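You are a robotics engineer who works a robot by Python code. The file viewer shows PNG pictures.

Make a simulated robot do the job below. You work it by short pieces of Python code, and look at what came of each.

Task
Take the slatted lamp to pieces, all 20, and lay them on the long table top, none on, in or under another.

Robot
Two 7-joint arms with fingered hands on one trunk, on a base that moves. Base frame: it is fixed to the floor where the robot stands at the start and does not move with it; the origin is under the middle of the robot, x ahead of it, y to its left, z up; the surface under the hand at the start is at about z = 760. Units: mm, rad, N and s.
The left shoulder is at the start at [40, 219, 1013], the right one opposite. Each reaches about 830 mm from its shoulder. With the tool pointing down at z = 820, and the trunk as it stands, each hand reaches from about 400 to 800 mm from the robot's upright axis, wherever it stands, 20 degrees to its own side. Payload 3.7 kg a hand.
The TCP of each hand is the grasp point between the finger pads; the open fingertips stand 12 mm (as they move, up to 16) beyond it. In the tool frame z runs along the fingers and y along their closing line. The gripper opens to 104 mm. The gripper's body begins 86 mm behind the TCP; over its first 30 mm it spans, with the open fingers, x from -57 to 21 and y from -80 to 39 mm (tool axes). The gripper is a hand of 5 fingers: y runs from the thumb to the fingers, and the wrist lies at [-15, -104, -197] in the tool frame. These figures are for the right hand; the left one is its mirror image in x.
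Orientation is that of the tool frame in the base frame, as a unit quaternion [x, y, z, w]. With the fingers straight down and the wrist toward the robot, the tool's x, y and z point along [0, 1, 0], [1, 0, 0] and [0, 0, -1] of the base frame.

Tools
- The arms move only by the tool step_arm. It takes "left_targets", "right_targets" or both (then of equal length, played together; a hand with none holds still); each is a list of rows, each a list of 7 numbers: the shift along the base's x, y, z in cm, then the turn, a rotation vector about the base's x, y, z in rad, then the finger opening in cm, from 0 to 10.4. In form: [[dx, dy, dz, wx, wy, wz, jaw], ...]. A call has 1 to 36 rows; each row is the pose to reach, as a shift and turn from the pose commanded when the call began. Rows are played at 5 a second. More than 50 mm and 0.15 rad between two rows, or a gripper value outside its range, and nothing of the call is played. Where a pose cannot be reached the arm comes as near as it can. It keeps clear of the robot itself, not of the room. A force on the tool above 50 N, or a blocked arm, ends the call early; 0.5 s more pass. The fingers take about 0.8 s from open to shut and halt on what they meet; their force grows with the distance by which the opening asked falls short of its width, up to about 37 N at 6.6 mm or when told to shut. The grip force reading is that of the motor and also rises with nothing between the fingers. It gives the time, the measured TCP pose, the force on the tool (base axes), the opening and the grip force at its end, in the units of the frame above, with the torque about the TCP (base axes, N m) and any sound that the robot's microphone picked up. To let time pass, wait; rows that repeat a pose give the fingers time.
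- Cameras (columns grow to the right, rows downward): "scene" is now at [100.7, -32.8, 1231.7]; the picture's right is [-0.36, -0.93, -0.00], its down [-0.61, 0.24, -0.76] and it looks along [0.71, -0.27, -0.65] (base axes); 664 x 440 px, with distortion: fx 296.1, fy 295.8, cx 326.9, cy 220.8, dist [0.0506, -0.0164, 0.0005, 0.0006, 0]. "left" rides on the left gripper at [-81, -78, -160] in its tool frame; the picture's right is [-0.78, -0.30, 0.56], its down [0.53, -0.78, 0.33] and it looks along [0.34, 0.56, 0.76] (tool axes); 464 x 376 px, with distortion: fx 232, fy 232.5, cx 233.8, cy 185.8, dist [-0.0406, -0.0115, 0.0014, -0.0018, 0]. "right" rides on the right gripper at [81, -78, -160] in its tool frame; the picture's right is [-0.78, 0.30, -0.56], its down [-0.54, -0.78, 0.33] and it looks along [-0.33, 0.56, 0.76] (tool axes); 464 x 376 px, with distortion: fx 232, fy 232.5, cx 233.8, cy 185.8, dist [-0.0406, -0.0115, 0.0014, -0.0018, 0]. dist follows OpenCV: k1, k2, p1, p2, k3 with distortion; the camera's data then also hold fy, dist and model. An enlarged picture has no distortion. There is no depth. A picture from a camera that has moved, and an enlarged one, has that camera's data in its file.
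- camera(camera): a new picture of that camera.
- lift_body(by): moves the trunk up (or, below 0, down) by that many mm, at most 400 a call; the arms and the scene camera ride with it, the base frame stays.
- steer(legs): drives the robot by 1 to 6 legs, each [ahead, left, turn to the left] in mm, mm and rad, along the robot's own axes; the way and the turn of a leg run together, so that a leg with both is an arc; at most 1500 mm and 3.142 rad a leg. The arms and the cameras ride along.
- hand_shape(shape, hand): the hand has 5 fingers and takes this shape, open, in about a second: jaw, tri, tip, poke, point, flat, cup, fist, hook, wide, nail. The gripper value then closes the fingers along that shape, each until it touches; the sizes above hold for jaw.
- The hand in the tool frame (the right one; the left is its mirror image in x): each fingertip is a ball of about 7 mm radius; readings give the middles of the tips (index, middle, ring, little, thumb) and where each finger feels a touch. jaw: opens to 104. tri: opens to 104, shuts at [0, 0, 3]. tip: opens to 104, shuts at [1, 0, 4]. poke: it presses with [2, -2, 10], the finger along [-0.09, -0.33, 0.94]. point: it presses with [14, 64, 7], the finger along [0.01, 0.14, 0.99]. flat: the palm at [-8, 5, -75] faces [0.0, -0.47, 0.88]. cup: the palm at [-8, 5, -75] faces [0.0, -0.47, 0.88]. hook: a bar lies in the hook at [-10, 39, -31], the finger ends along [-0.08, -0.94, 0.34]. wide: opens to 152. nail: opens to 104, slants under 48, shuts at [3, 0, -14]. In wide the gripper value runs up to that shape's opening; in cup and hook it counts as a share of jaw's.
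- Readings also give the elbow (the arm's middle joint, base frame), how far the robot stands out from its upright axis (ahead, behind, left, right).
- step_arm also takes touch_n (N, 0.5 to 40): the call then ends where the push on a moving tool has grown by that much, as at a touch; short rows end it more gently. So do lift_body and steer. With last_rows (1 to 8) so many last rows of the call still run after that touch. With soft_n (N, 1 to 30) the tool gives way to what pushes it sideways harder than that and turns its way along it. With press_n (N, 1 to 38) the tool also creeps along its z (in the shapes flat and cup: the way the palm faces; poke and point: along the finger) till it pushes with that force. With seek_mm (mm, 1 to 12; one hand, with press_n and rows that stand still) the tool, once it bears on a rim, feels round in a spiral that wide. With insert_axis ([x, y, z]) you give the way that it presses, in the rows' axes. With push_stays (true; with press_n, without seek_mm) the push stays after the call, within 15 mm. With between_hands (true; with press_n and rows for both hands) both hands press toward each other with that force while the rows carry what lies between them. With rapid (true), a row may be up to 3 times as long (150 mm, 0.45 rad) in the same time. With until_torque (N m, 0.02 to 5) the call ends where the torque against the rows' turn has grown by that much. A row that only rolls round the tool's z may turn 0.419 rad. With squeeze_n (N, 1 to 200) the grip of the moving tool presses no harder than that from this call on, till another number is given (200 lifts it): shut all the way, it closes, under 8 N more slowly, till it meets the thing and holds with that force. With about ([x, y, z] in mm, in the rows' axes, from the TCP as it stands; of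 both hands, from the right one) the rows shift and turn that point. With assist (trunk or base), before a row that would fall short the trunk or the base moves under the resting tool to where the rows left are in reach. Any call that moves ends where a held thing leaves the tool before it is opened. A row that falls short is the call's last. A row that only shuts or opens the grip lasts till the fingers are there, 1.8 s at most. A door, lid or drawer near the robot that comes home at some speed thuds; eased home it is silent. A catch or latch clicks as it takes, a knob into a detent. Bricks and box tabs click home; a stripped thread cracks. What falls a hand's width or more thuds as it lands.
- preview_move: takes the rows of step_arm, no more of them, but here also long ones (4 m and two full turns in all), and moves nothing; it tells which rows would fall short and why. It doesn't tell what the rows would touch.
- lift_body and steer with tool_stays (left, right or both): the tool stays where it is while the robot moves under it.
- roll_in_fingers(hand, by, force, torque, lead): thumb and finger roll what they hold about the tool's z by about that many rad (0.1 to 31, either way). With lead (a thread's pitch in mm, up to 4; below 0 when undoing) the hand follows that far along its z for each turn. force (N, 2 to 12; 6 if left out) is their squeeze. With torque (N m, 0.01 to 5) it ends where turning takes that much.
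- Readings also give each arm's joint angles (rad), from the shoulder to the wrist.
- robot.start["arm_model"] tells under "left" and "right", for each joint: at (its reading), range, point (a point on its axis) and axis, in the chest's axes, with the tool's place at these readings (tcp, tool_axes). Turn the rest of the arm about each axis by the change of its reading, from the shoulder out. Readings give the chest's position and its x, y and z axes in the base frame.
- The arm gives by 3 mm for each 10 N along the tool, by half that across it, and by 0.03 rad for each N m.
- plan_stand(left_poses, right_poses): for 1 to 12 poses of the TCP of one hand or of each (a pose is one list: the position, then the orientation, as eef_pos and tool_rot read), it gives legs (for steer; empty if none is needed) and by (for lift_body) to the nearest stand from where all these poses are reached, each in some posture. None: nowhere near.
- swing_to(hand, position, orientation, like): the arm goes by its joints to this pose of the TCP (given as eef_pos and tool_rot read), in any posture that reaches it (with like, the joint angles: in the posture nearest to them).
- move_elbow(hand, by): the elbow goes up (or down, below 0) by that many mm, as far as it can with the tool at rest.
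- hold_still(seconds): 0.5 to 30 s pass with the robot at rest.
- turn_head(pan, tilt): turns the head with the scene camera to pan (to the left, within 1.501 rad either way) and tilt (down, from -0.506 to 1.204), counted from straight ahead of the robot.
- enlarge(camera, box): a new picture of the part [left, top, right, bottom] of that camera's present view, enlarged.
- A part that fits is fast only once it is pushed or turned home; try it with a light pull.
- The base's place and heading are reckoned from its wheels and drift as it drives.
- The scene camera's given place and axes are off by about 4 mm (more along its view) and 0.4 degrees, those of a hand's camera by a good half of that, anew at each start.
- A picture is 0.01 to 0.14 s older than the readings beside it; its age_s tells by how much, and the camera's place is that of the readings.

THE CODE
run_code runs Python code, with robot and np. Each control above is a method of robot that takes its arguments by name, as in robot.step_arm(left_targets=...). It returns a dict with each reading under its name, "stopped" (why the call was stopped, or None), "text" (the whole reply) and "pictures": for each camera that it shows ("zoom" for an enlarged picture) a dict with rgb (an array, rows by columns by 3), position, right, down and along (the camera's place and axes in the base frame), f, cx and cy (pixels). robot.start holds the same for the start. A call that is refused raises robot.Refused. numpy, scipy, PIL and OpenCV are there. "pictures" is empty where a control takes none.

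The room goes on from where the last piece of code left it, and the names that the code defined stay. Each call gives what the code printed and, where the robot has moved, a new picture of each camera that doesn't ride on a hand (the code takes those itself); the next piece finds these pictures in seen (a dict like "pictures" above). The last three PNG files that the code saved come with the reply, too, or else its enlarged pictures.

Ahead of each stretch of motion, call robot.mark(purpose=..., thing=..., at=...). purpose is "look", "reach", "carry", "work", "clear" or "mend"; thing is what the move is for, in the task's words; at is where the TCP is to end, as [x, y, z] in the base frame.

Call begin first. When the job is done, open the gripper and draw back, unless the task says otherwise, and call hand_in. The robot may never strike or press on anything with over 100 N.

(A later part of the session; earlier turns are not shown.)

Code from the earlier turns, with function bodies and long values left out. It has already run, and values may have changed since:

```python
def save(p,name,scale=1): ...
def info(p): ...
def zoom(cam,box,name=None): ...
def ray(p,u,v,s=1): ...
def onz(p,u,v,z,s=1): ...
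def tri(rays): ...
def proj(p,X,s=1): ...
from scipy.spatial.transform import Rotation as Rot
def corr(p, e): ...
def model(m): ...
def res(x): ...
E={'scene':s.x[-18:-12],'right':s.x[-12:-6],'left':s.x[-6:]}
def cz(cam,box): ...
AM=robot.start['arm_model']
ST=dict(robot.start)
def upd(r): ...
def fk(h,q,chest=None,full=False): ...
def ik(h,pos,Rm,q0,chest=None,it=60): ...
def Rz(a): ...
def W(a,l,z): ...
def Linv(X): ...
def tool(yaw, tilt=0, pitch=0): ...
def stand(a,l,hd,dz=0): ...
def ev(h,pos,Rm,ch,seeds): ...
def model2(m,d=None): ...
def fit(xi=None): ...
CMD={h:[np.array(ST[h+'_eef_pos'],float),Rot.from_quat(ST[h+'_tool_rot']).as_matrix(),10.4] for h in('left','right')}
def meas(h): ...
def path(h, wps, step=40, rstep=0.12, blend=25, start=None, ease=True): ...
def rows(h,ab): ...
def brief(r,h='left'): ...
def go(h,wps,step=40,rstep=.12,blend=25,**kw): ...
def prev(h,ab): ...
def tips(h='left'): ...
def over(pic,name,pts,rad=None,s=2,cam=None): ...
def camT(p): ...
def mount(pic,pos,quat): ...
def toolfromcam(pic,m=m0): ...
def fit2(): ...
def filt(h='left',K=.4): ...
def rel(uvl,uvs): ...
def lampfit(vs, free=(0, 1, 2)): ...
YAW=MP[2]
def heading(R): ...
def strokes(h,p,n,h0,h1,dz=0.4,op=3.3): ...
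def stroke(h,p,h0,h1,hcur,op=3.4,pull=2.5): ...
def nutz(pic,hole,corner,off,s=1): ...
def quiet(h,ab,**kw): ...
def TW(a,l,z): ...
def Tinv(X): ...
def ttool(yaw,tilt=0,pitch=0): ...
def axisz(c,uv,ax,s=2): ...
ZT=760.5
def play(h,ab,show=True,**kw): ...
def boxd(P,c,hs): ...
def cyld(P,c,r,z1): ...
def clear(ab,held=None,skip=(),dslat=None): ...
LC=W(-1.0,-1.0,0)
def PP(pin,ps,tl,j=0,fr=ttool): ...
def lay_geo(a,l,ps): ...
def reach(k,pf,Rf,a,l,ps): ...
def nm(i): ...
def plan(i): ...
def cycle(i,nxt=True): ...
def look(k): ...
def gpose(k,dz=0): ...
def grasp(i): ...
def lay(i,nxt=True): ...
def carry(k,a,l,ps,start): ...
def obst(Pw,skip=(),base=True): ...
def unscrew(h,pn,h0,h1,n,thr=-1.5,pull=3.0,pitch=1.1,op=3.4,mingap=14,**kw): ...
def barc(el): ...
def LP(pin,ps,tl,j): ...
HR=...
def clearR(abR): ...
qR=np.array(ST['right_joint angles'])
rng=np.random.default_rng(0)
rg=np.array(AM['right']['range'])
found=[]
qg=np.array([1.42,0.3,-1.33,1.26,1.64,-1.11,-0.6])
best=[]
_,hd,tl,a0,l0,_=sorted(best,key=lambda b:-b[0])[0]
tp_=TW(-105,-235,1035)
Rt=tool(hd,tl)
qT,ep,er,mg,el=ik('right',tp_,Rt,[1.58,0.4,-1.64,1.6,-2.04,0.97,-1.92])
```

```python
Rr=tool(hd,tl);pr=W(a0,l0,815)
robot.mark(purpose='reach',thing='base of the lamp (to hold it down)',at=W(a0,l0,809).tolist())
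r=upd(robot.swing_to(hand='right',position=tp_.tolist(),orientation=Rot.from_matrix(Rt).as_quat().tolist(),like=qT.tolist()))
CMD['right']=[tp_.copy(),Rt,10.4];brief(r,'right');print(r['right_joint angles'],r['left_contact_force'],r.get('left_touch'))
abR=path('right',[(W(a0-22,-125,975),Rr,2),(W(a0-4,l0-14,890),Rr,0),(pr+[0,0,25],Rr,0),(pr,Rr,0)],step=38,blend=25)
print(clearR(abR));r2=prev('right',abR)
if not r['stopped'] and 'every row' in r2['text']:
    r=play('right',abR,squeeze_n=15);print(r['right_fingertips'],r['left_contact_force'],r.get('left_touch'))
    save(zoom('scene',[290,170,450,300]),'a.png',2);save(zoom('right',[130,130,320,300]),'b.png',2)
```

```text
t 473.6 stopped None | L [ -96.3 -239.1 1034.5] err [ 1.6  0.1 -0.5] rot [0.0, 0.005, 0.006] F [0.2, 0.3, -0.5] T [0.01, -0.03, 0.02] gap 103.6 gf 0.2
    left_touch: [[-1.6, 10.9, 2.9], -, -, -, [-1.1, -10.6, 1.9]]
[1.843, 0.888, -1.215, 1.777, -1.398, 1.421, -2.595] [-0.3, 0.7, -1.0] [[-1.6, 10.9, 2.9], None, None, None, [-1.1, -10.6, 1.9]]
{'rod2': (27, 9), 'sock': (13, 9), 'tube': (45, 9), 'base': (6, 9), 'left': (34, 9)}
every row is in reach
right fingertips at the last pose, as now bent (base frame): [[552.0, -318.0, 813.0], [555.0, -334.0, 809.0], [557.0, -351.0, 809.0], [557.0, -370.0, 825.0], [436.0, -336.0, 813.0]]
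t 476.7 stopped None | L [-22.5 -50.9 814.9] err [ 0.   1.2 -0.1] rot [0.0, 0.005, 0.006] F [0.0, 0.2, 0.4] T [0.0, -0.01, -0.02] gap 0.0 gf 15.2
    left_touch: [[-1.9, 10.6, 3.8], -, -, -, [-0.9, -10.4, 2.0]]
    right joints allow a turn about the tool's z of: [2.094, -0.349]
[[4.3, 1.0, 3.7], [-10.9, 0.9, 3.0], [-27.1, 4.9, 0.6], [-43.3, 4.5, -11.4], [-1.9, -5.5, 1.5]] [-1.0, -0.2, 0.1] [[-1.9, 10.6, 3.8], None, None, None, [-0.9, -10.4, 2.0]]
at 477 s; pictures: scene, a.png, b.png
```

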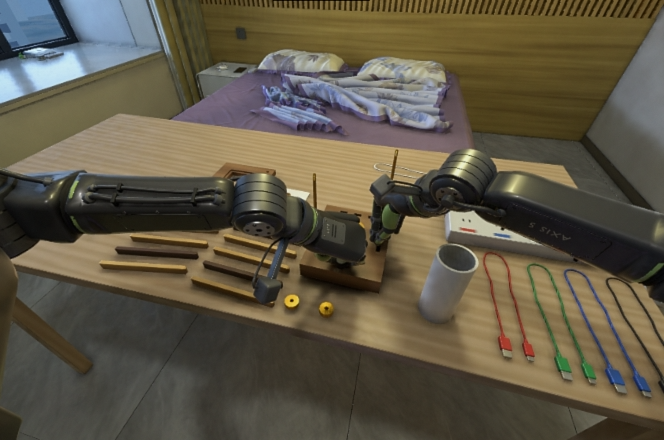

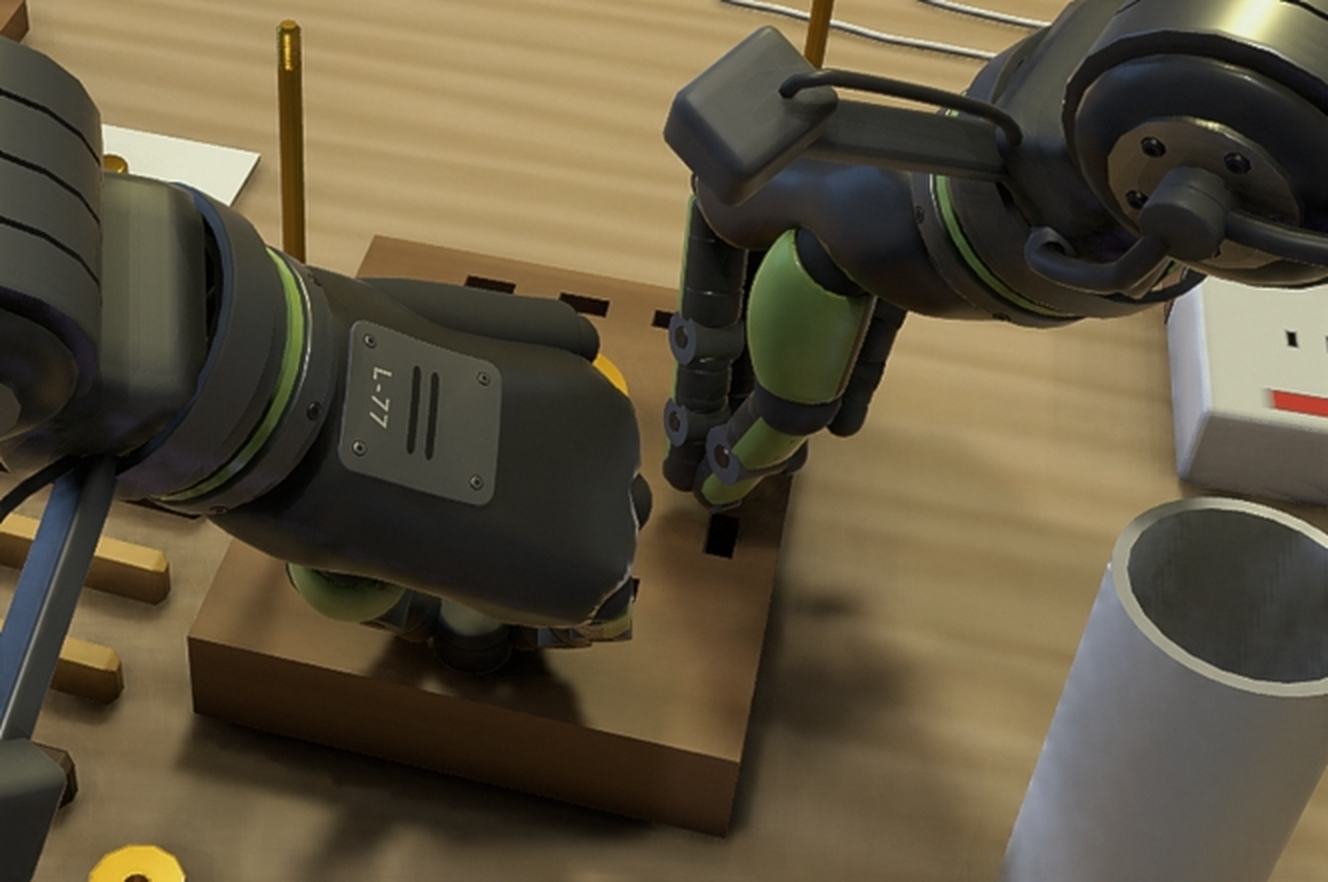

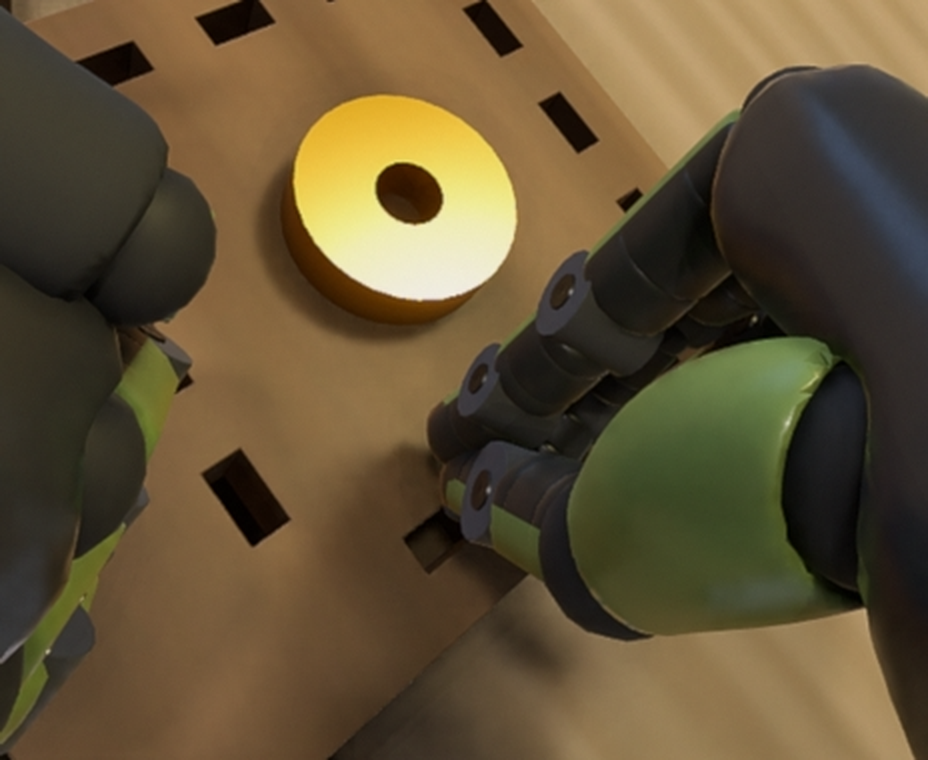

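```python
import inspect
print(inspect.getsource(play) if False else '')
for h in ['left','right']:
    print(h, np.round(CMD[h][0],1), CMD[h][2], np.round(meas(h)[0],1) if isinstance(meas(h),(tuple,list)) else meas(h))
p=robot.camera(camera='scene')['pictures']['scene']
save(p,'s0',2)
z=zoom('scene',[290,170,450,300])
pl=robot.camera(camera='left')['pictures']['left']; save(pl,'l0',2)
pr=robot.camera(camera='right')['pictures']['right']; save(pr,'r0',2)
```

```text
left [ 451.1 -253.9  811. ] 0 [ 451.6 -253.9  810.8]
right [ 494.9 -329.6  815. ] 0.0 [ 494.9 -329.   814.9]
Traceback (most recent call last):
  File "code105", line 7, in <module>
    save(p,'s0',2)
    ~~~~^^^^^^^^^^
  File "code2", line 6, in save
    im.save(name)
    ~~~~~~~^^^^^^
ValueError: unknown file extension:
at 477 s; pictures: none, as the robot has not moved
```

```python
z=robot.enlarge(camera='scene',box=[290,170,450,300])['pictures']['zoom']; save(z,'z0.png',1)
pl=robot.camera(camera='left')['pictures']['left']; save(pl,'l0.png',2)
pr=robot.camera(camera='right')['pictures']['right']; save(pr,'r0.png',2)
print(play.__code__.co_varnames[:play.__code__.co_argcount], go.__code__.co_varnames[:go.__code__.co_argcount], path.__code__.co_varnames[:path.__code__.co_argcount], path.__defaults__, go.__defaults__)
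print(ST.keys())
```

```text
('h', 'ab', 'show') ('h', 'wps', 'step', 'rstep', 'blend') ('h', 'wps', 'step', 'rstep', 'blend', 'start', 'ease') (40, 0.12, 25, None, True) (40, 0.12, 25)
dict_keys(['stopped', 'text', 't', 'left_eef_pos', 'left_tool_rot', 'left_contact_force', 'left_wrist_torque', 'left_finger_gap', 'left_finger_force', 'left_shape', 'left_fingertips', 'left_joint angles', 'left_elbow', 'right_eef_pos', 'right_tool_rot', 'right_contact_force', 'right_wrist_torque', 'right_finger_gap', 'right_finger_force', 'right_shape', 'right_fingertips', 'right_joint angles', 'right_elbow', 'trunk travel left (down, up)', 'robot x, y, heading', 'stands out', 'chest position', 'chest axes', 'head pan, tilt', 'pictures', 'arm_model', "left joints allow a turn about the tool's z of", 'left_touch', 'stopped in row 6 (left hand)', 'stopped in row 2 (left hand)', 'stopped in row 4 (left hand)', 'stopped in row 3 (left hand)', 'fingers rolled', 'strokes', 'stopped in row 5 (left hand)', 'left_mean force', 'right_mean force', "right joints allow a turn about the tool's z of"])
at 477 s; pictures: z0.png, l0.png, r0.png
```

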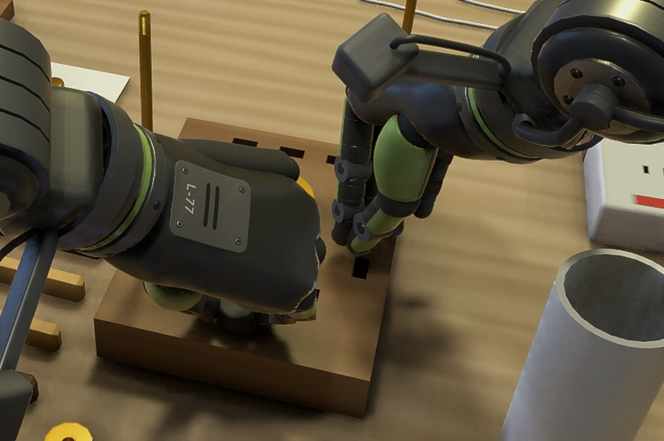

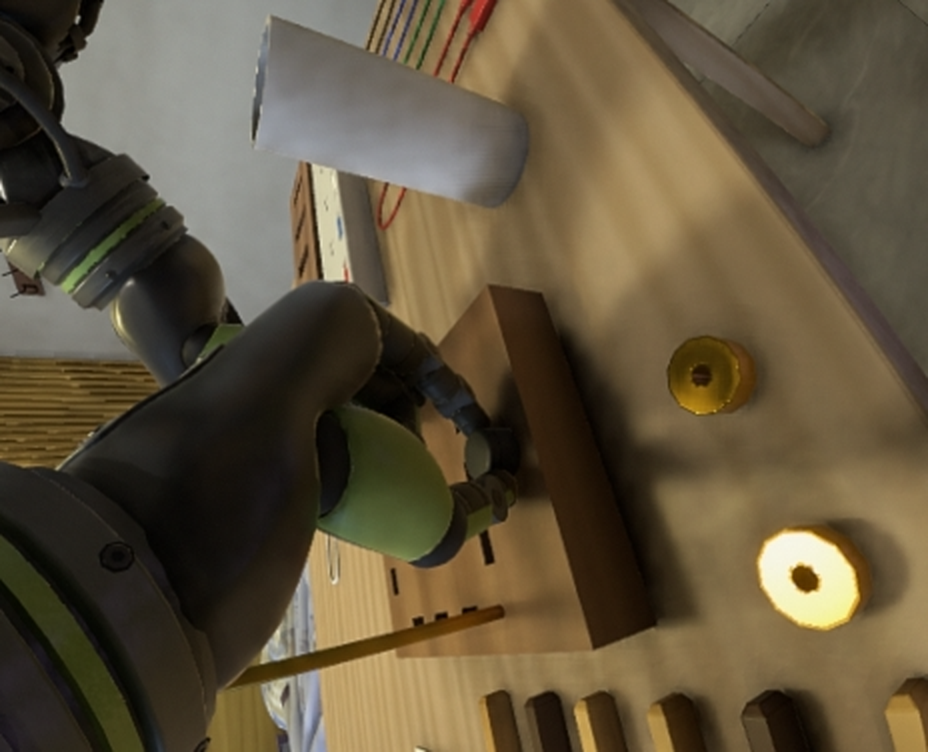

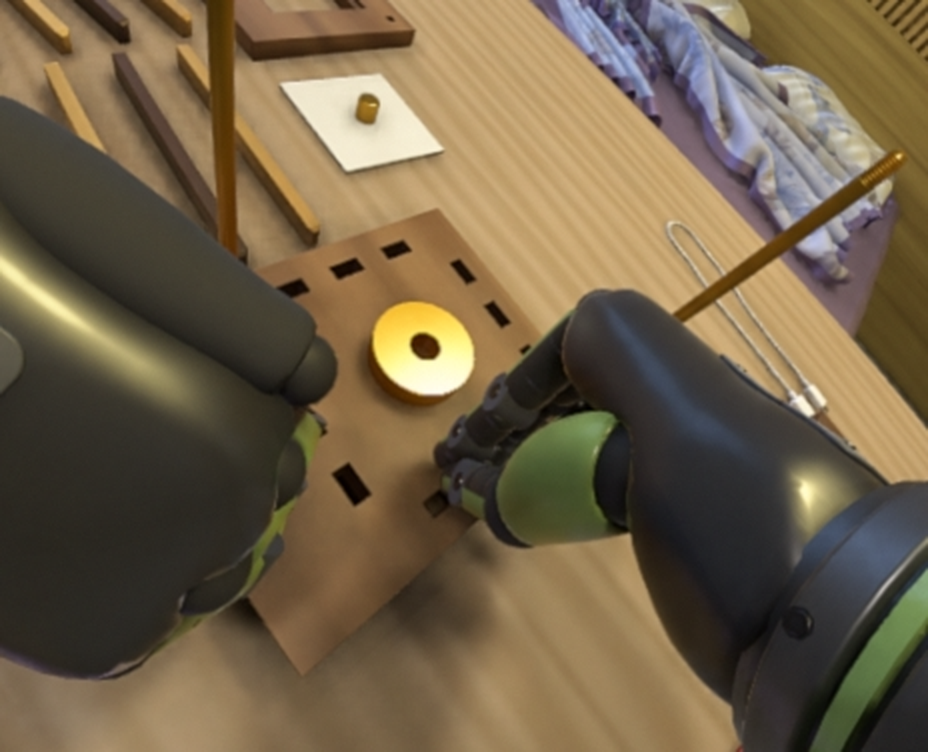

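```python
robot.mark(purpose='work',thing='lamp base (hold it down)',at=[float(x) for x in W(-22,-52,806)])
r=robot.step_arm(right_targets=[[0,0,-0.2,0,0,0,0],[0,0,-0.4,0,0,0,0]]+[[0,0,-0.4,0,0,0,0]]*5,press_n=22,push_stays=True,insert_axis=[0,0,-1])
upd(r)
print(r['text'])
```

```text
t: 478.3
left_eef_pos: [451.3, -253.7, 810.9]
left_tool_rot: [0.964, -0.114, 0.241, 0.029]
left_contact_force: [1.3, -1.1, -1.0]
left_mean force: [0.34, -1.03, -1.11]
left_wrist_torque: [0.0, 0.0, -0.04]
left_finger_gap: 19.9
left_finger_force: 19.9
left_shape: tip
left_fingertips: [[-2.3, 14.0, 3.5], [8.3, -2.8, -58.5], [25.2, -4.9, -66.1], [37.2, -6.3, -70.3], [-1.3, -16.3, 1.8]]
left_touch: [[-2.0, 10.7, 2.6], -, -, -, [-0.7, -11.2, 2.3]]
left_joint angles: [1.583, 0.864, -1.653, 2.087, 1.175, -0.782, -0.195]
left_elbow: [390.3, 158.4, 1012.7]
right_eef_pos: [499.0, -329.7, 807.8]
right_tool_rot: [0.661, 0.744, 0.072, -0.069]
right_contact_force: [2.1, 0.5, 22.4]
right_mean force: [2.18, 0.08, 18.9]
right_still pressing with: 22
right_wrist_torque: [-0.47, 0.0, 0.1]
right_finger_gap: 0.0
right_finger_force: 14.7
right_shape: jaw
right_fingertips: [[5.0, 3.2, 3.2], [-11.2, 0.1, 1.3], [-26.8, 1.1, -2.2], [-43.3, 4.5, -11.4], [-1.0, -5.6, 2.0]]
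right_touch: [-, [-11.9, -3.5, 5.3], [-31.2, -1.6, 5.7], -, -]
right_joint angles: [1.504, 0.394, -1.524, 1.545, -1.932, 0.963, -2.34]
right_elbow: [171.8, -584.1, 992.5]
right joints allow a turn about the tool's z of: [2.094, -0.349]
trunk travel left (down, up): [-249.0, 222.0]
robot x, y, heading: [-20.2, -154.4, -0.389]
stands out: [605.0, 420.0, 512.0, 386.0]
chest position: [-20.4, -154.4, 1010.2]
chest axes: [[0.9256, -0.3784, -0.0001], [0.3784, 0.9256, -0.0006], [0.0003, 0.0005, 1.0]]
head pan, tilt: [0.25, 0.719]
at 478 s; pictures: scene
```

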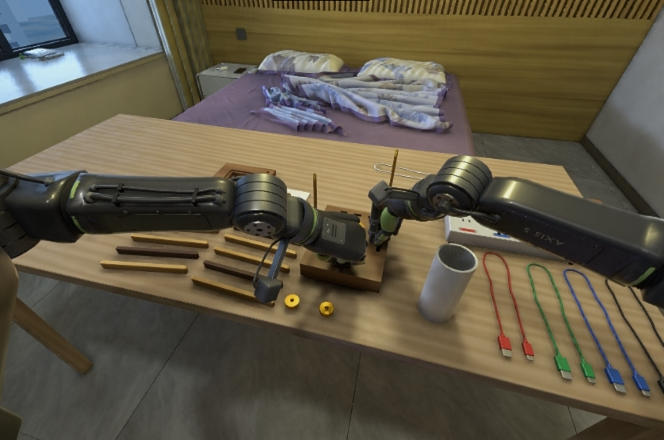

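```python
p0,R0,j0=CMD['left']
robot.mark(purpose='work',thing='knob (pull it off its shaft)',at=[float(x) for x in p0+np.array([0,0,20])])
ab=[(p0+np.array([0,0,d]),R0,0) for d in [1.5,3,4.5,6,7.5,9,11,13,16,20]]
r=play('left',ab,False,touch_n=14)
print(r['text'])
pl=robot.camera(camera='left')['pictures']['left']; save(pl,'l0.png',2)
z=robot.enlarge(camera='left',box=[200,180,300,270])['pictures']['zoom']; save(z,'z0.png',1)
```

```text
t: 481.3
left_eef_pos: [451.1, -254.3, 829.3]
left_tool_rot: [0.964, -0.113, 0.241, 0.029]
left_contact_force: [-0.2, 0.6, 0.2]
left_wrist_torque: [0.0, -0.01, -0.03]
left_finger_gap: 19.6
left_finger_force: 20.1
left_shape: tip
left_fingertips: [[-0.4, 15.2, 3.1], [8.3, -2.8, -58.5], [25.2, -4.9, -66.1], [37.2, -6.3, -70.3], [-0.8, -14.5, 1.5]]
left_touch: [[-1.7, 11.2, 2.9], -, -, -, [-1.1, -10.1, 1.6]]
left_joint angles: [1.621, 0.862, -1.628, 2.087, 1.234, -0.815, -0.211]
left_elbow: [387.9, 160.7, 1019.9]
right_eef_pos: [499.1, -329.7, 807.8]
right_tool_rot: [0.663, 0.742, 0.073, -0.068]
right_contact_force: [2.4, -1.1, 22.4]
right_still pressing with: 22
right_wrist_torque: [-0.45, 0.0, 0.11]
right_finger_gap: 0.0
right_finger_force: 15.0
right_shape: jaw
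right_fingertips: [[5.0, 3.2, 3.2], [-11.2, 0.1, 1.3], [-26.8, 1.1, -2.2], [-43.3, 4.5, -11.4], [-1.0, -5.6, 2.0]]
right_touch: [-, [-11.5, -3.7, 5.3], [-30.8, -1.9, 4.9], -, -]
right_joint angles: [1.504, 0.394, -1.525, 1.548, -1.941, 0.963, -2.33]
right_elbow: [171.8, -584.1, 992.5]
left joints allow a turn about the tool's z of: [3.316, -1.745]
trunk travel left (down, up): [-249.0, 222.0]
robot x, y, heading: [-20.3, -154.4, -0.389]
stands out: [605.0, 420.0, 512.0, 386.0]
chest position: [-20.7, -154.3, 1010.2]
chest axes: [[0.9256, -0.3784, 0.0002], [0.3784, 0.9256, -0.0007], [0.0001, 0.0007, 1.0]]
head pan, tilt: [0.25, 0.719]
heard: pop
at 481 s; pictures: scene, l0.png, z0.png
```

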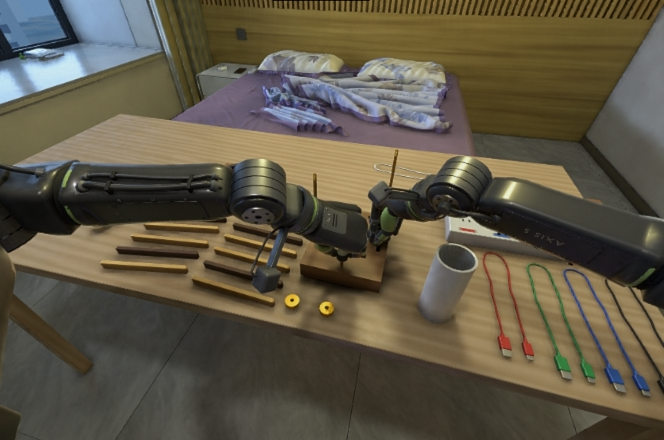

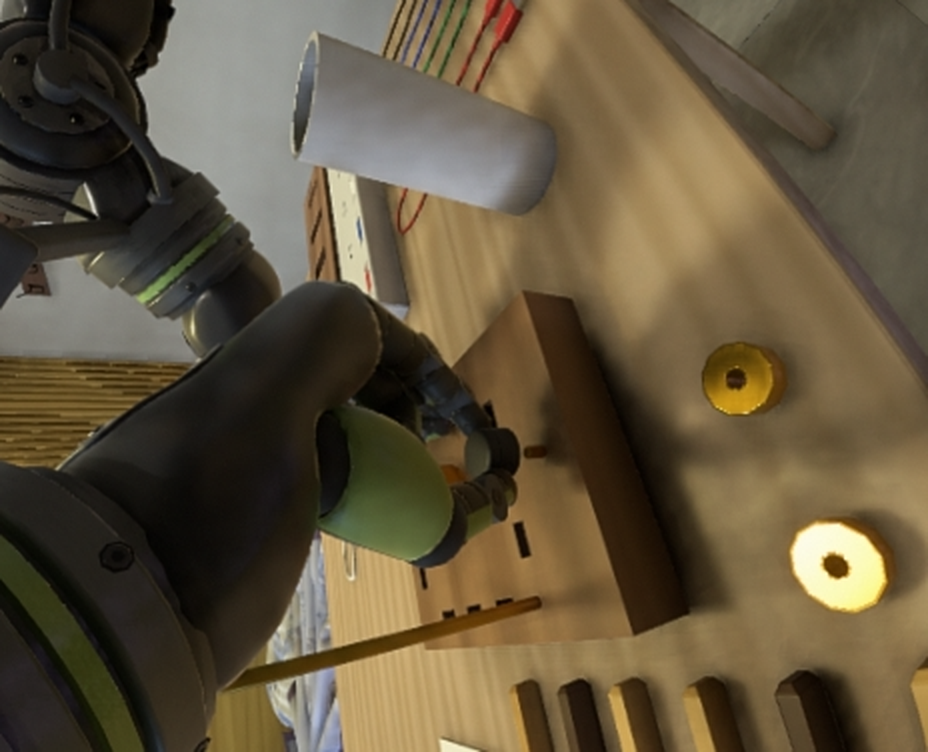

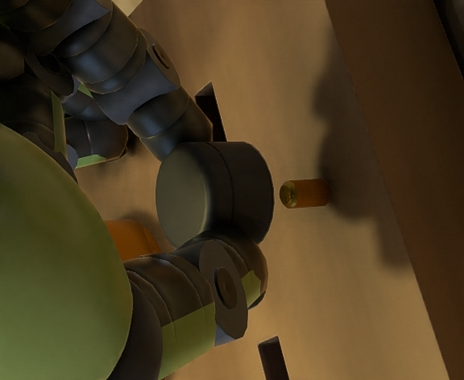

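```python
pL,RL,_=CMD['left']
print('knob in table frame',np.round(Tinv(pL),1))
for nm,pt in [('corner',W(-108,-76,795)),('corner',W(-108,76,795)),('rod2',W(60,-60,966))]:
    print(nm,np.round(Tinv(pt),1))
tgt=TW(-168,-50,ZT+13)
print('target',np.round(tgt,1))
Rm=RL.as_matrix() if hasattr(RL,'as_matrix') else RL
for nm,q in [('cam',[-81,-78,-160]),('wrist',[15,-104,-197]),('thumbbase',[-21,-80,-86]),('thumbbase',[57,-80,-86]),('f',[57,39,-86]),('f',[-21,39,-86]),('little',[37,-6,-70])]:
    print(nm,np.round(Tinv(tgt+Rm@np.array(q,float)),1))
wps=[(pL+np.array([0,0,6]),RL,0),(TW(-160,-42,826),RL,0),(TW(-168,-50,ZT+22),RL,0)]
ab=path('left',wps,step=25,blend=15)
print(len(ab)); print([np.round(Tinv(a[0]),0).tolist() for a in ab])
try: print(clear(ab))
except Exception as e: print('clear',e)
print(prev('left',ab))
print(np.round(Linv(meas('right')[0]),1), np.round(Linv(CMD['right'][0]),1))
```

```text
knob in table frame [-92.9   4.5 830.2]
corner [-110.4  -71.   795. ]
corner [-105.9   80.9  795. ]
rod2 [ 58. -60. 966.]
target [ 361.  -276.4  773.5]
cam [-324.3    6.   876.7]
wrist [-261.4   41.5  954.5]
thumbbase [-237.8   20.7  839.6]
thumbbase [-169.7   30.6  876.2]
f [-152.5  -87.2  876.2]
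f [-220.7  -97.1  839.6]
little [-169.1  -44.1  852.7]
7
[[-98.0, 1.0, 834.0], [-115.0, -11.0, 833.0], [-133.0, -23.0, 830.0], [-151.0, -36.0, 827.0], [-162.0, -44.0, 814.0], [-166.0, -48.0, 793.0], [-168.0, -50.0, 782.0]]
{'h:sw': (12, 0), 'h:nut2': (20, 6)}
every row is in reach
left fingertips at the last pose, as now bent (base frame): [[358.0, -291.0, 780.0], [342.0, -268.0, 838.0], [353.0, -269.0, 853.0], [362.0, -270.0, 862.0], [364.0, -261.0, 781.0]]
{'stopped': None, 'text': 'every row is in reach\nleft fingertips at the last pose, as now bent (base frame): [[358.0, -291.0, 780.0], [342.0, -268.0, 838.0], [353.0, -269.0, 853.0], [362.0, -270.0, 862.0], [364.0, -261.0, 781.0]]', 'every row is in reach': '', 'left fingertips at the last pose, as now bent (base frame)': [[358.0, -291.0, 780.0], [342.0, -268.0, 838.0], [353.0, -269.0, 853.0], [362.0, -270.0, 862.0], [364.0, -261.0, 781.0]], 'pictures': {}}
[-18.4 -49.8 807.8] [-22.2 -51.4 815. ]
at 481 s; pictures: scene
```

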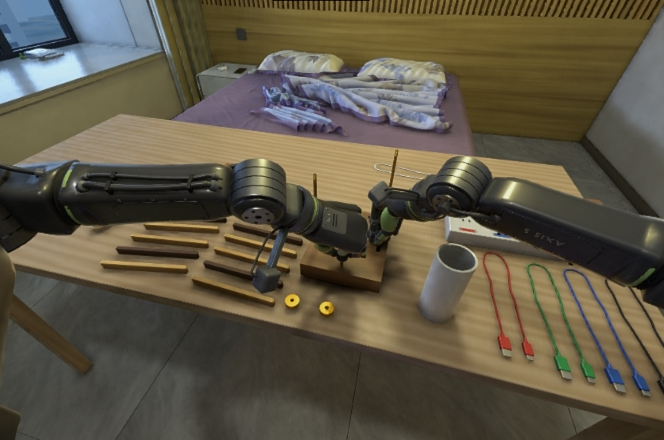

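```python
robot.mark(purpose='carry',thing='knob',at=[float(x) for x in tgt])
r=play('left',ab,False)
print(r['stopped'], np.round(Tinv(meas('left')[0]),1), r['left_finger_gap'], r['left_contact_force'])
if r['stopped'] is None:
    ab2=[(TW(-168,-50,ZT+z),RL,0) for z in [18,15.5,13.5,12,10.5,9,8]]
    r=play('left',ab2,False,touch_n=2.5)
    print(r['text'])
    print(np.round(Tinv(meas('left')[0]),1))
pl=robot.camera(camera='left')['pictures']['left']; save(pl,'l0.png',2)
z=robot.enlarge(camera='left',box=[200,180,300,270])['pictures']['zoom']; save(z,'z0.png',1)
```

```text
None [-169.1  -49.1  782.7] 19.0 [-0.7, 0.7, 0.7]
t 485.1 stopped stopped in row 7 (left hand): the force on the tool changed by as much as was asked; the commanded pose now lies on the row's line, as far along as the tool got | L [-165.9  -58.6  775.4] err [0. 0. 0.] rot [-0.007, -0.005, 0.007] F [1.5, -1.8, 5.2] T [-0.08, 0.06, 0.05] gap 23.6 gf 19.9
    left_touch: [[-7.9, 10.6, 3.5], -, -, -, [2.4, -10.4, 2.2]]
    right_still pressing with: 22
    right_touch: [-, [-11.1, -3.3, 6.7], [-31.3, -2.4, 6.4], -, -]
    left joints allow a turn about the tool's z of: [4.014, -2.094]
    stopped in row 7 (left hand): the force on the tool changed by as much as was asked; the commanded pose now lies on the row's line, as far along as the tool got
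t: 485.1
left_eef_pos: [360.5, -278.3, 775.4]
left_tool_rot: [0.963, -0.112, 0.243, 0.031]
left_contact_force: [1.5, -1.8, 5.2]
left_wrist_torque: [-0.08, 0.06, 0.05]
left_finger_gap: 23.6
left_finger_force: 19.9
left_shape: tip
left_fingertips: [[-8.7, 11.5, 2.4], [8.3, -2.8, -58.5], [25.2, -4.9, -66.1], [37.2, -6.3, -70.3], [3.4, -15.0, 2.7]]
left_touch: [[-7.9, 10.6, 3.5], -, -, -, [2.4, -10.4, 2.2]]
left_joint angles: [1.443, 0.73, -1.669, 2.299, 0.754, -0.944, 0.225]
left_elbow: [401.7, 118.8, 981.9]
right_eef_pos: [499.0, -329.7, 807.8]
right_tool_rot: [0.663, 0.742, 0.073, -0.068]
right_contact_force: [3.6, 0.3, 22.4]
right_still pressing with: 22
right_wrist_torque: [-0.47, -0.04, 0.09]
right_finger_gap: 0.0
right_finger_force: 14.8
right_shape: jaw
right_fingertips: [[5.0, 3.2, 3.2], [-11.2, 0.1, 1.3], [-26.8, 1.1, -2.2], [-43.3, 4.5, -11.4], [-1.0, -5.6, 2.0]]
right_touch: [-, [-11.1, -3.3, 6.7], [-31.3, -2.4, 6.4], -, -]
right_joint angles: [1.497, 0.394, -1.527, 1.546, -1.948, 0.958, -2.328]
right_elbow: [173.6, -583.7, 992.7]
left joints allow a turn about the tool's z of: [4.014, -2.094]
trunk travel left (down, up): [-251.0, 220.0]
robot x, y, heading: [-20.2, -154.4, -0.389]
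stands out: [605.0, 419.0, 481.0, 386.0]
chest position: [-21.0, -154.9, 1012.9]
chest axes: [[0.9256, -0.3785, 0.0004], [0.3785, 0.9256, -0.0004], [-0.0002, 0.0006, 1.0]]
head pan, tilt: [0.25, 0.719]
stopped in row 7 (left hand): the force on the tool changed by as much as was asked; the commanded pose now lies on the row's line, as far along as the tool got
[-167.8  -51.9  775.4]
at 485 s; pictures: scene, l0.png, z0.png
```

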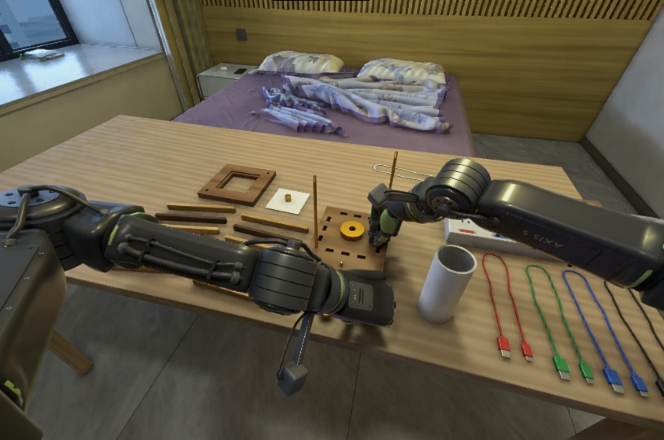

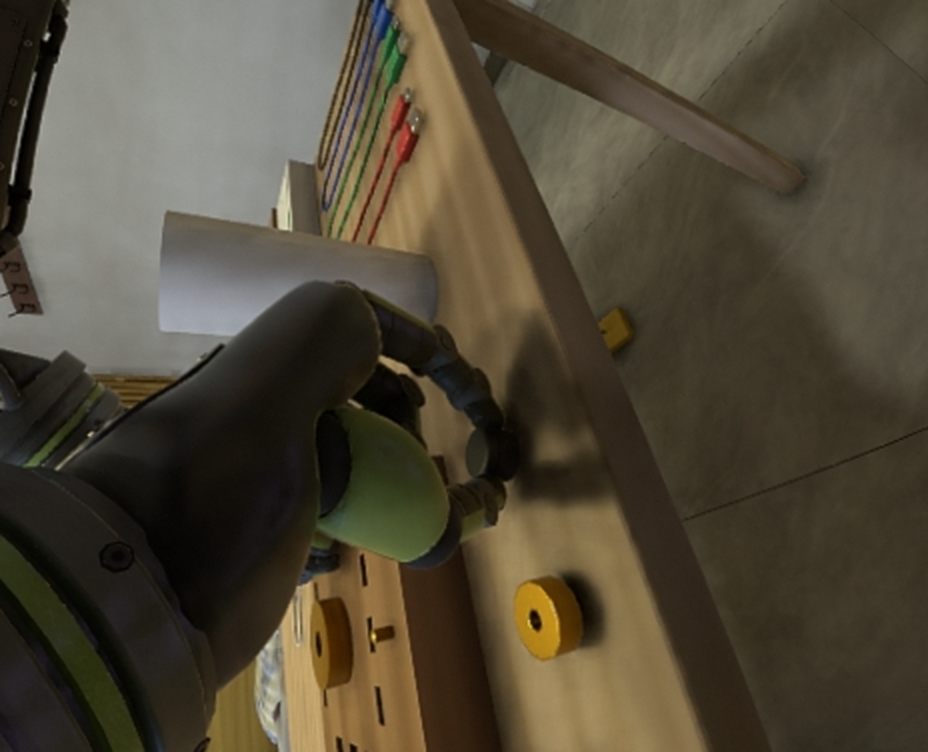

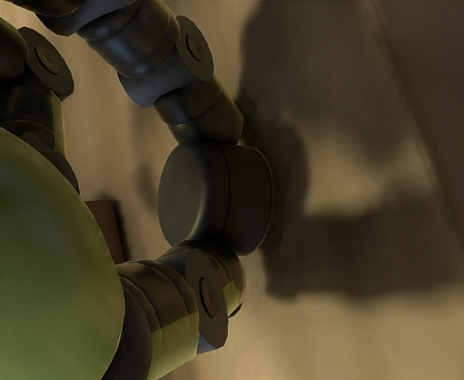

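```python
pz=robot.enlarge(camera='left',box=[280,140,335,190])['pictures']['zoom']; save(pz,'z0.png',1)
pl=robot.camera(camera='left')['pictures']['left']
print(np.round(onz(pl,308,165,10),0) if True else '')
save(robot.start['pictures']['scene'],'st.png',2)
print(robot.start['left_eef_pos'],robot.start['left_tool_rot'],robot.start['right_eef_pos'],robot.start['right_tool_rot'])
print(CMD['left'][0],CMD['left'][2])
```

```text
[ 599. -864.   10.]
[461.2, -35.7, 1049.1] [0.707, 0.707, 0.0, -0.001] [368.1, -327.7, 1064.6] [0.707, 0.707, 0.001, -0.001]
[ 360.5 -278.3  775.4] 0
at 485 s; pictures: z0.png, st.png
```

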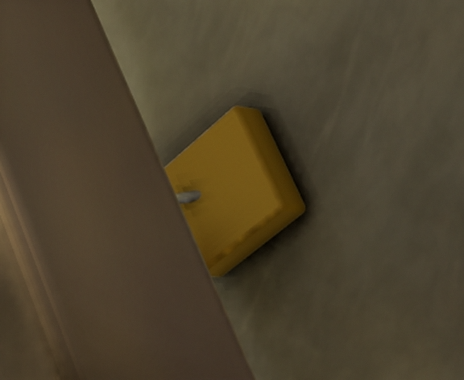

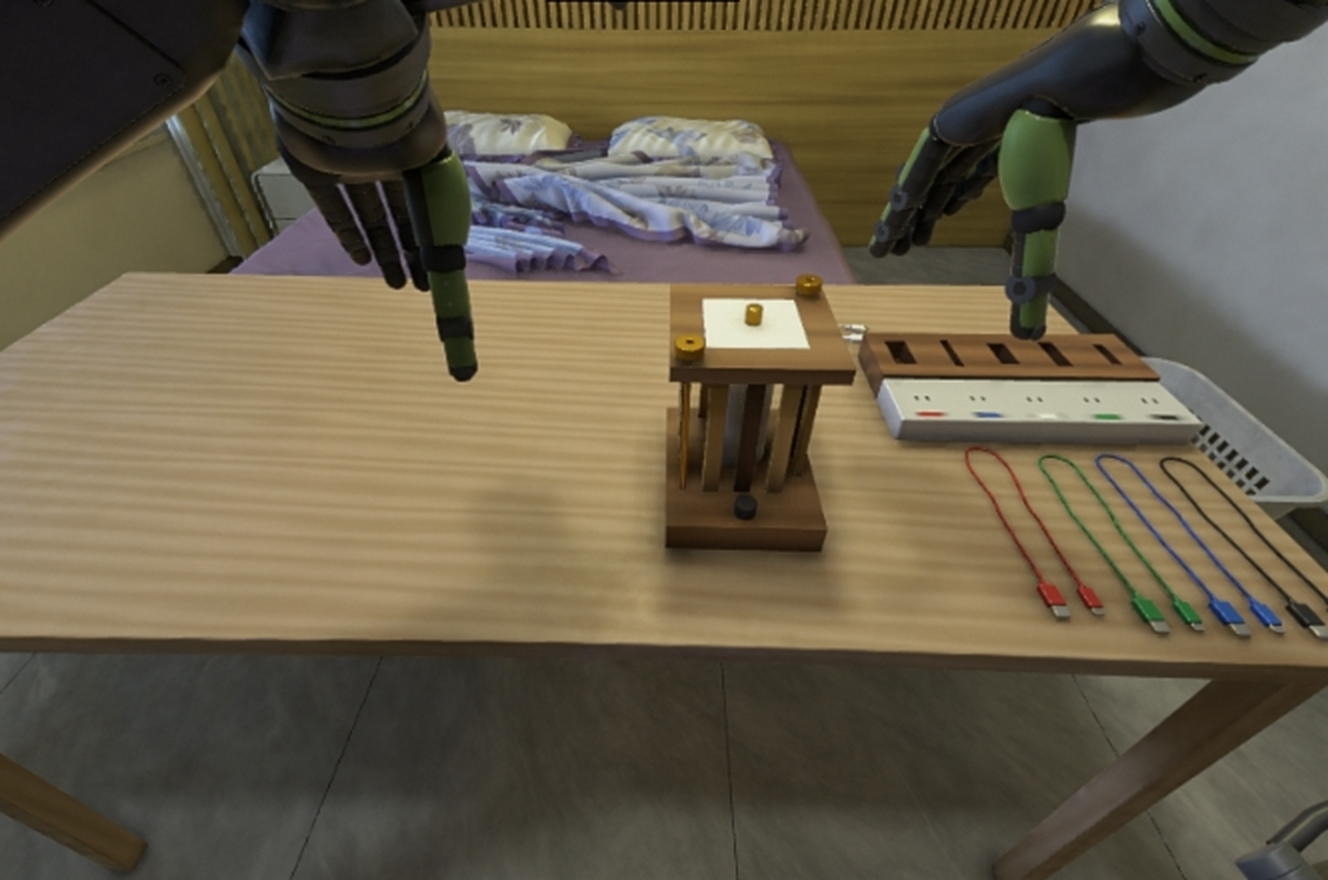

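```python
pL,RL,_=CMD['left']
pR=meas('right')[0]; RR=CMD['right'][1]
wl=[(pL+np.array([0,0,35]),RL,4.0),(TW(-185,-10,900),ttool(-70,25),5.0),(TW(-190,110,1030),ttool(-45,20),6.0)]
abL=path('left',wl,step=35,blend=25,start=(pL+np.array([0,0,1.0]),RL,3.8))
print(len(abL),[np.round(Tinv(a[0]),0).tolist() for a in abL])
print(clear(abL)); print(prev('left',abL)['text'])
wr=[(pR+np.array([0,0,60]),RR,0.0),(W(-35,-62,960),RR,1.5),(TW(-130,-150,1040),ttool(20,12),6.0)]
abR=path('right',wr,step=35,blend=25,start=(pR,RR,0.0))
print(len(abR),[np.round(Tinv(a[0]),0).tolist()+[round(a[2],1)] for a in abR])
print(clearR(abR)); print(prev('right',abR)['text'])
print(rows('left',abL[:2]))
```

```text
10 [[-168.0, -52.0, 794.0], [-171.0, -44.0, 826.0], [-177.0, -30.0, 857.0], [-182.0, -15.0, 888.0], [-186.0, 5.0, 916.0], [-187.0, 28.0, 941.0], [-188.0, 51.0, 966.0], [-189.0, 75.0, 992.0], [-190.0, 98.0, 1017.0], [-190.0, 110.0, 1030.0]]
{}
every row is in reach
left fingertips at the last pose, as now bent (base frame): [[399.0, -132.0, 1021.0], [389.0, -120.0, 1083.0], [400.0, -113.0, 1097.0], [409.0, -108.0, 1105.0], [399.0, -102.0, 1026.0]]
every row is in reach
left fingertips at the last pose, as now bent (base frame): [[399.0, -132.0, 1021.0], [389.0, -120.0, 1083.0], [400.0, -113.0, 1097.0], [409.0, -108.0, 1105.0], [399.0, -102.0, 1026.0]]
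10 [[-20.0, -48.0, 825.0, 0.0], [-21.0, -48.0, 859.0, 0.0], [-25.0, -51.0, 892.0, 0.4], [-31.0, -55.0, 926.0, 0.9], [-40.0, -62.0, 956.0, 1.5], [-57.0, -79.0, 977.0, 2.5], [-78.0, -99.0, 995.0, 3.5], [-99.0, -120.0, 1013.0, 4.5], [-120.0, -140.0, 1031.0, 5.5], [-130.0, -150.0, 1040.0, 6.0]]
{'rod2': (23, 0), 'sock': (11, 0), 'base': (16, 0), 'left': (40, 1)}
every row is in reach
right fingertips at the last pose, as now bent (base frame): [[362.0, -379.0, 1014.0], [359.0, -394.0, 1014.0], [359.0, -411.0, 1014.0], [362.0, -429.0, 1020.0], [354.0, -384.0, 1015.0]]
every row is in reach
right fingertips at the last pose, as now bent (base frame): [[362.0, -379.0, 1014.0], [359.0, -394.0, 1014.0], [359.0, -411.0, 1014.0], [362.0, -429.0, 1020.0], [354.0, -384.0, 1015.0]]
[[-1.4147187442858922e-05, 0.003005209893950678, 1.8292505175308633, -1.2988572132089061e-17, -5.4706109595417995e-17, -3.098167513867979e-17, 3.9017627755152247], [-0.00399017232064125, 0.8476105504693237, 5.08776796413523, 0.0012875837368510386, 0.009261254213091985, 0.036432891663827134, 4.178267471504521]]
at 485 s; pictures: scene
```

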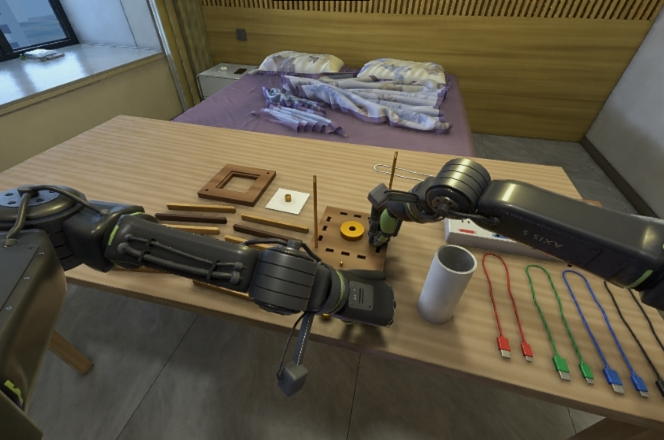

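```python
robot.mark(purpose='clear',thing='knob and lamp base',at=[float(x) for x in abL[-1][0]])
CMD['right']=[np.array(pR,float),RR,0.0]
pre_l=[(pL+np.array([0,0,0.5]),RL,3.4),(pL+np.array([0,0,1.0]),RL,3.8),(pL+np.array([0,0,1.0]),RL,3.8),(pL+np.array([0,0,5.0]),RL,3.8)]
pre_r=[(pR+np.array([0,0,2.0]),RR,0.0),(pR+np.array([0,0,5.0]),RR,0.0),(pR+np.array([0,0,8.0]),RR,0.0),(pR+np.array([0,0,12.0]),RR,0.0)]
AL=pre_l+abL; AR=pre_r+abR
r=robot.step_arm(left_targets=rows('left',AL),right_targets=rows('right',AR))
upd(r)
print(r['text'])
if r['stopped'] is None:
    CMD['left']=[AL[-1][0],AL[-1][1],AL[-1][2]]; CMD['right']=[meas('right')[0],AR[-1][1],AR[-1][2]]
z=robot.enlarge(camera='scene',box=[50,130,480,345])['pictures']['zoom']; save(z,'z0.png',2)
z=robot.enlarge(camera='scene',box=[270,190,480,340])['pictures']['zoom']; save(z,'z1.png',1)
z=robot.enlarge(camera='scene',box=[60,160,300,320])['pictures']['zoom']; save(z,'z2.png',1)
```

```text
t: 490.1
left_eef_pos: [400.2, -118.2, 1026.4]
left_tool_rot: [0.965, 0.197, 0.17, -0.036]
left_contact_force: [0.8, 0.3, -0.1]
left_wrist_torque: [-0.02, 0.01, -0.01]
left_finger_gap: 61.2
left_finger_force: 0.1
left_shape: tip
left_fingertips: [[0.4, 36.5, 4.0], [8.2, -4.7, -46.9], [25.2, -7.0, -54.8], [35.9, -7.7, -61.5], [0.3, -38.6, 2.3]]
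left_joint angles: [2.063, 1.066, -1.286, 2.244, 1.655, -1.506, 0.353]
left_elbow: [336.3, 226.7, 1100.4]
right_eef_pos: [355.1, -384.9, 1025.4]
right_tool_rot: [0.716, 0.69, 0.077, -0.074]
right_contact_force: [-0.2, 0.7, -0.3]
right_wrist_torque: [-0.01, 0.01, -0.01]
right_finger_gap: 58.8
right_finger_force: 0.1
right_shape: jaw
right_fingertips: [[6.0, 37.0, 4.4], [-10.4, 37.8, 3.8], [-28.5, 37.2, -0.3], [-43.8, 39.3, -12.2], [0.2, -37.9, 3.0]]
right_joint angles: [1.894, 0.728, -1.265, 1.939, -1.555, 1.417, -2.136]
right_elbow: [73.7, -644.3, 1099.2]
left joints allow a turn about the tool's z of: [3.316, -2.967]
right joints allow a turn about the tool's z of: [2.443, -0.698]
trunk travel left (down, up): [-251.0, 220.0]
robot x, y, heading: [-20.3, -154.3, -0.389]
stands out: [508.0, 418.0, 555.0, 486.0]
chest position: [-19.5, -155.8, 1014.1]
chest axes: [[0.9256, -0.3784, -0.001], [0.3784, 0.9256, -0.0004], [0.0011, 0.0, 1.0]]
head pan, tilt: [0.25, 0.719]
at 490 s; pictures: scene, z0.png, z1.png, z2.png
```

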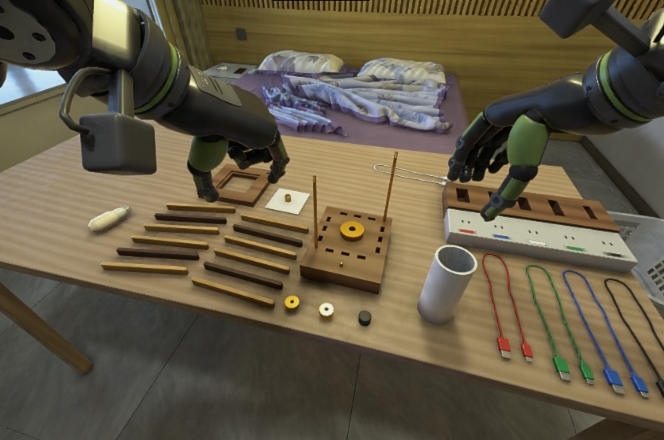

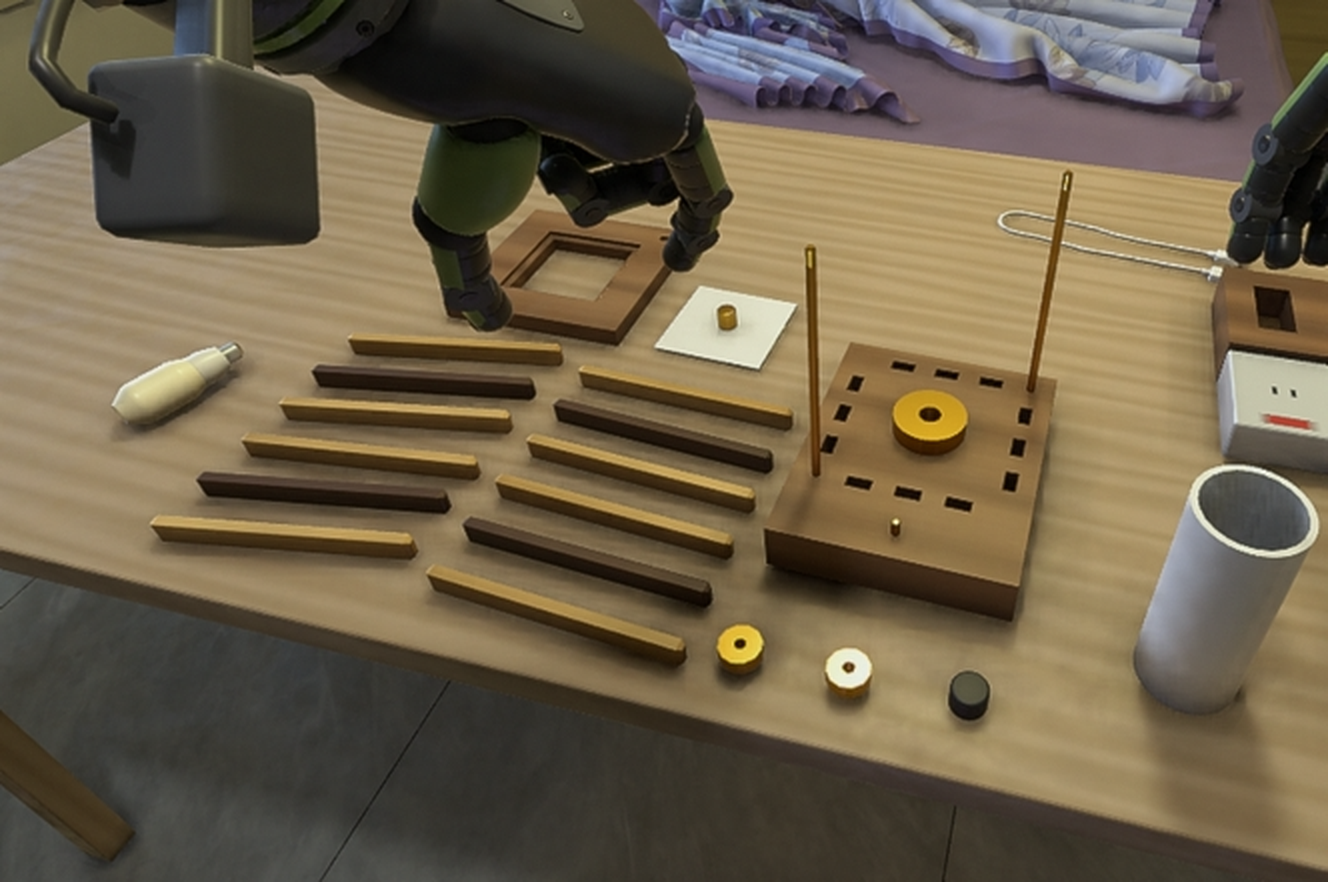

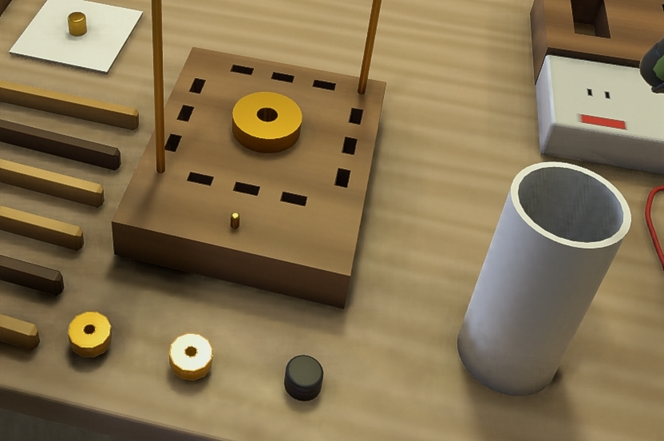

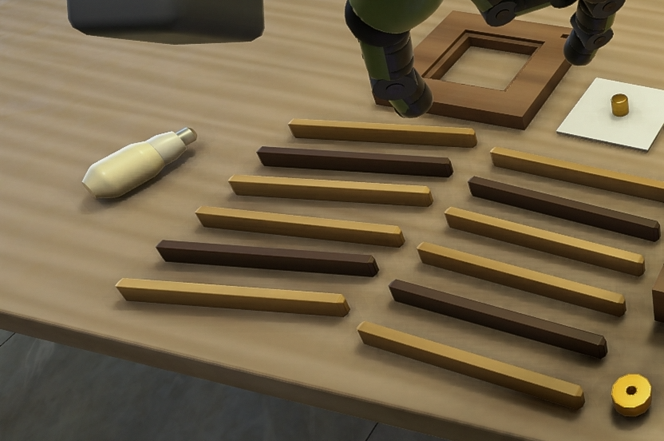

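```python
a=robot.enlarge(camera='scene',box=[70,190,150,245])['pictures']['zoom']
s=robot.camera(camera='scene')['pictures']['scene']
try: sc=corr(s,E['scene'])
except Exception as e: sc=s; print(e)
print('bulb',np.round(Tinv(onz(sc,108,218,ZT+15)),0),'knob',np.round(Tinv(onz(sc,365,316,ZT+14)),0))
r=robot.hold_still(seconds=2)
b=robot.enlarge(camera='scene',box=[70,190,150,245])['pictures']['zoom']
def cen(p):
    im=p['rgb'].astype(float); m=(im[...,1]>185)&(im[...,0]>195); ys,xs=np.nonzero(m); return xs.mean(),ys.mean(),m.sum()
print(cen(a),cen(b))
save(b,'z0.png',1)
pl=robot.camera(camera='left')['pictures']['left']; save(pl,'l0.png',2)
pr=robot.camera(camera='right')['pictures']['right']; save(pr,'r0.png',2)
```

```text
bulb [-66. 558. 776.] knob [-171.  -54.  774.]
(np.float64(310.45783630972903), np.float64(209.35806384885885), np.int64(14503)) (np.float64(310.50199642021204), np.float64(209.3909541511772), np.int64(14526))
at 492 s; pictures: scene, z0.png, l0.png, r0.png
```

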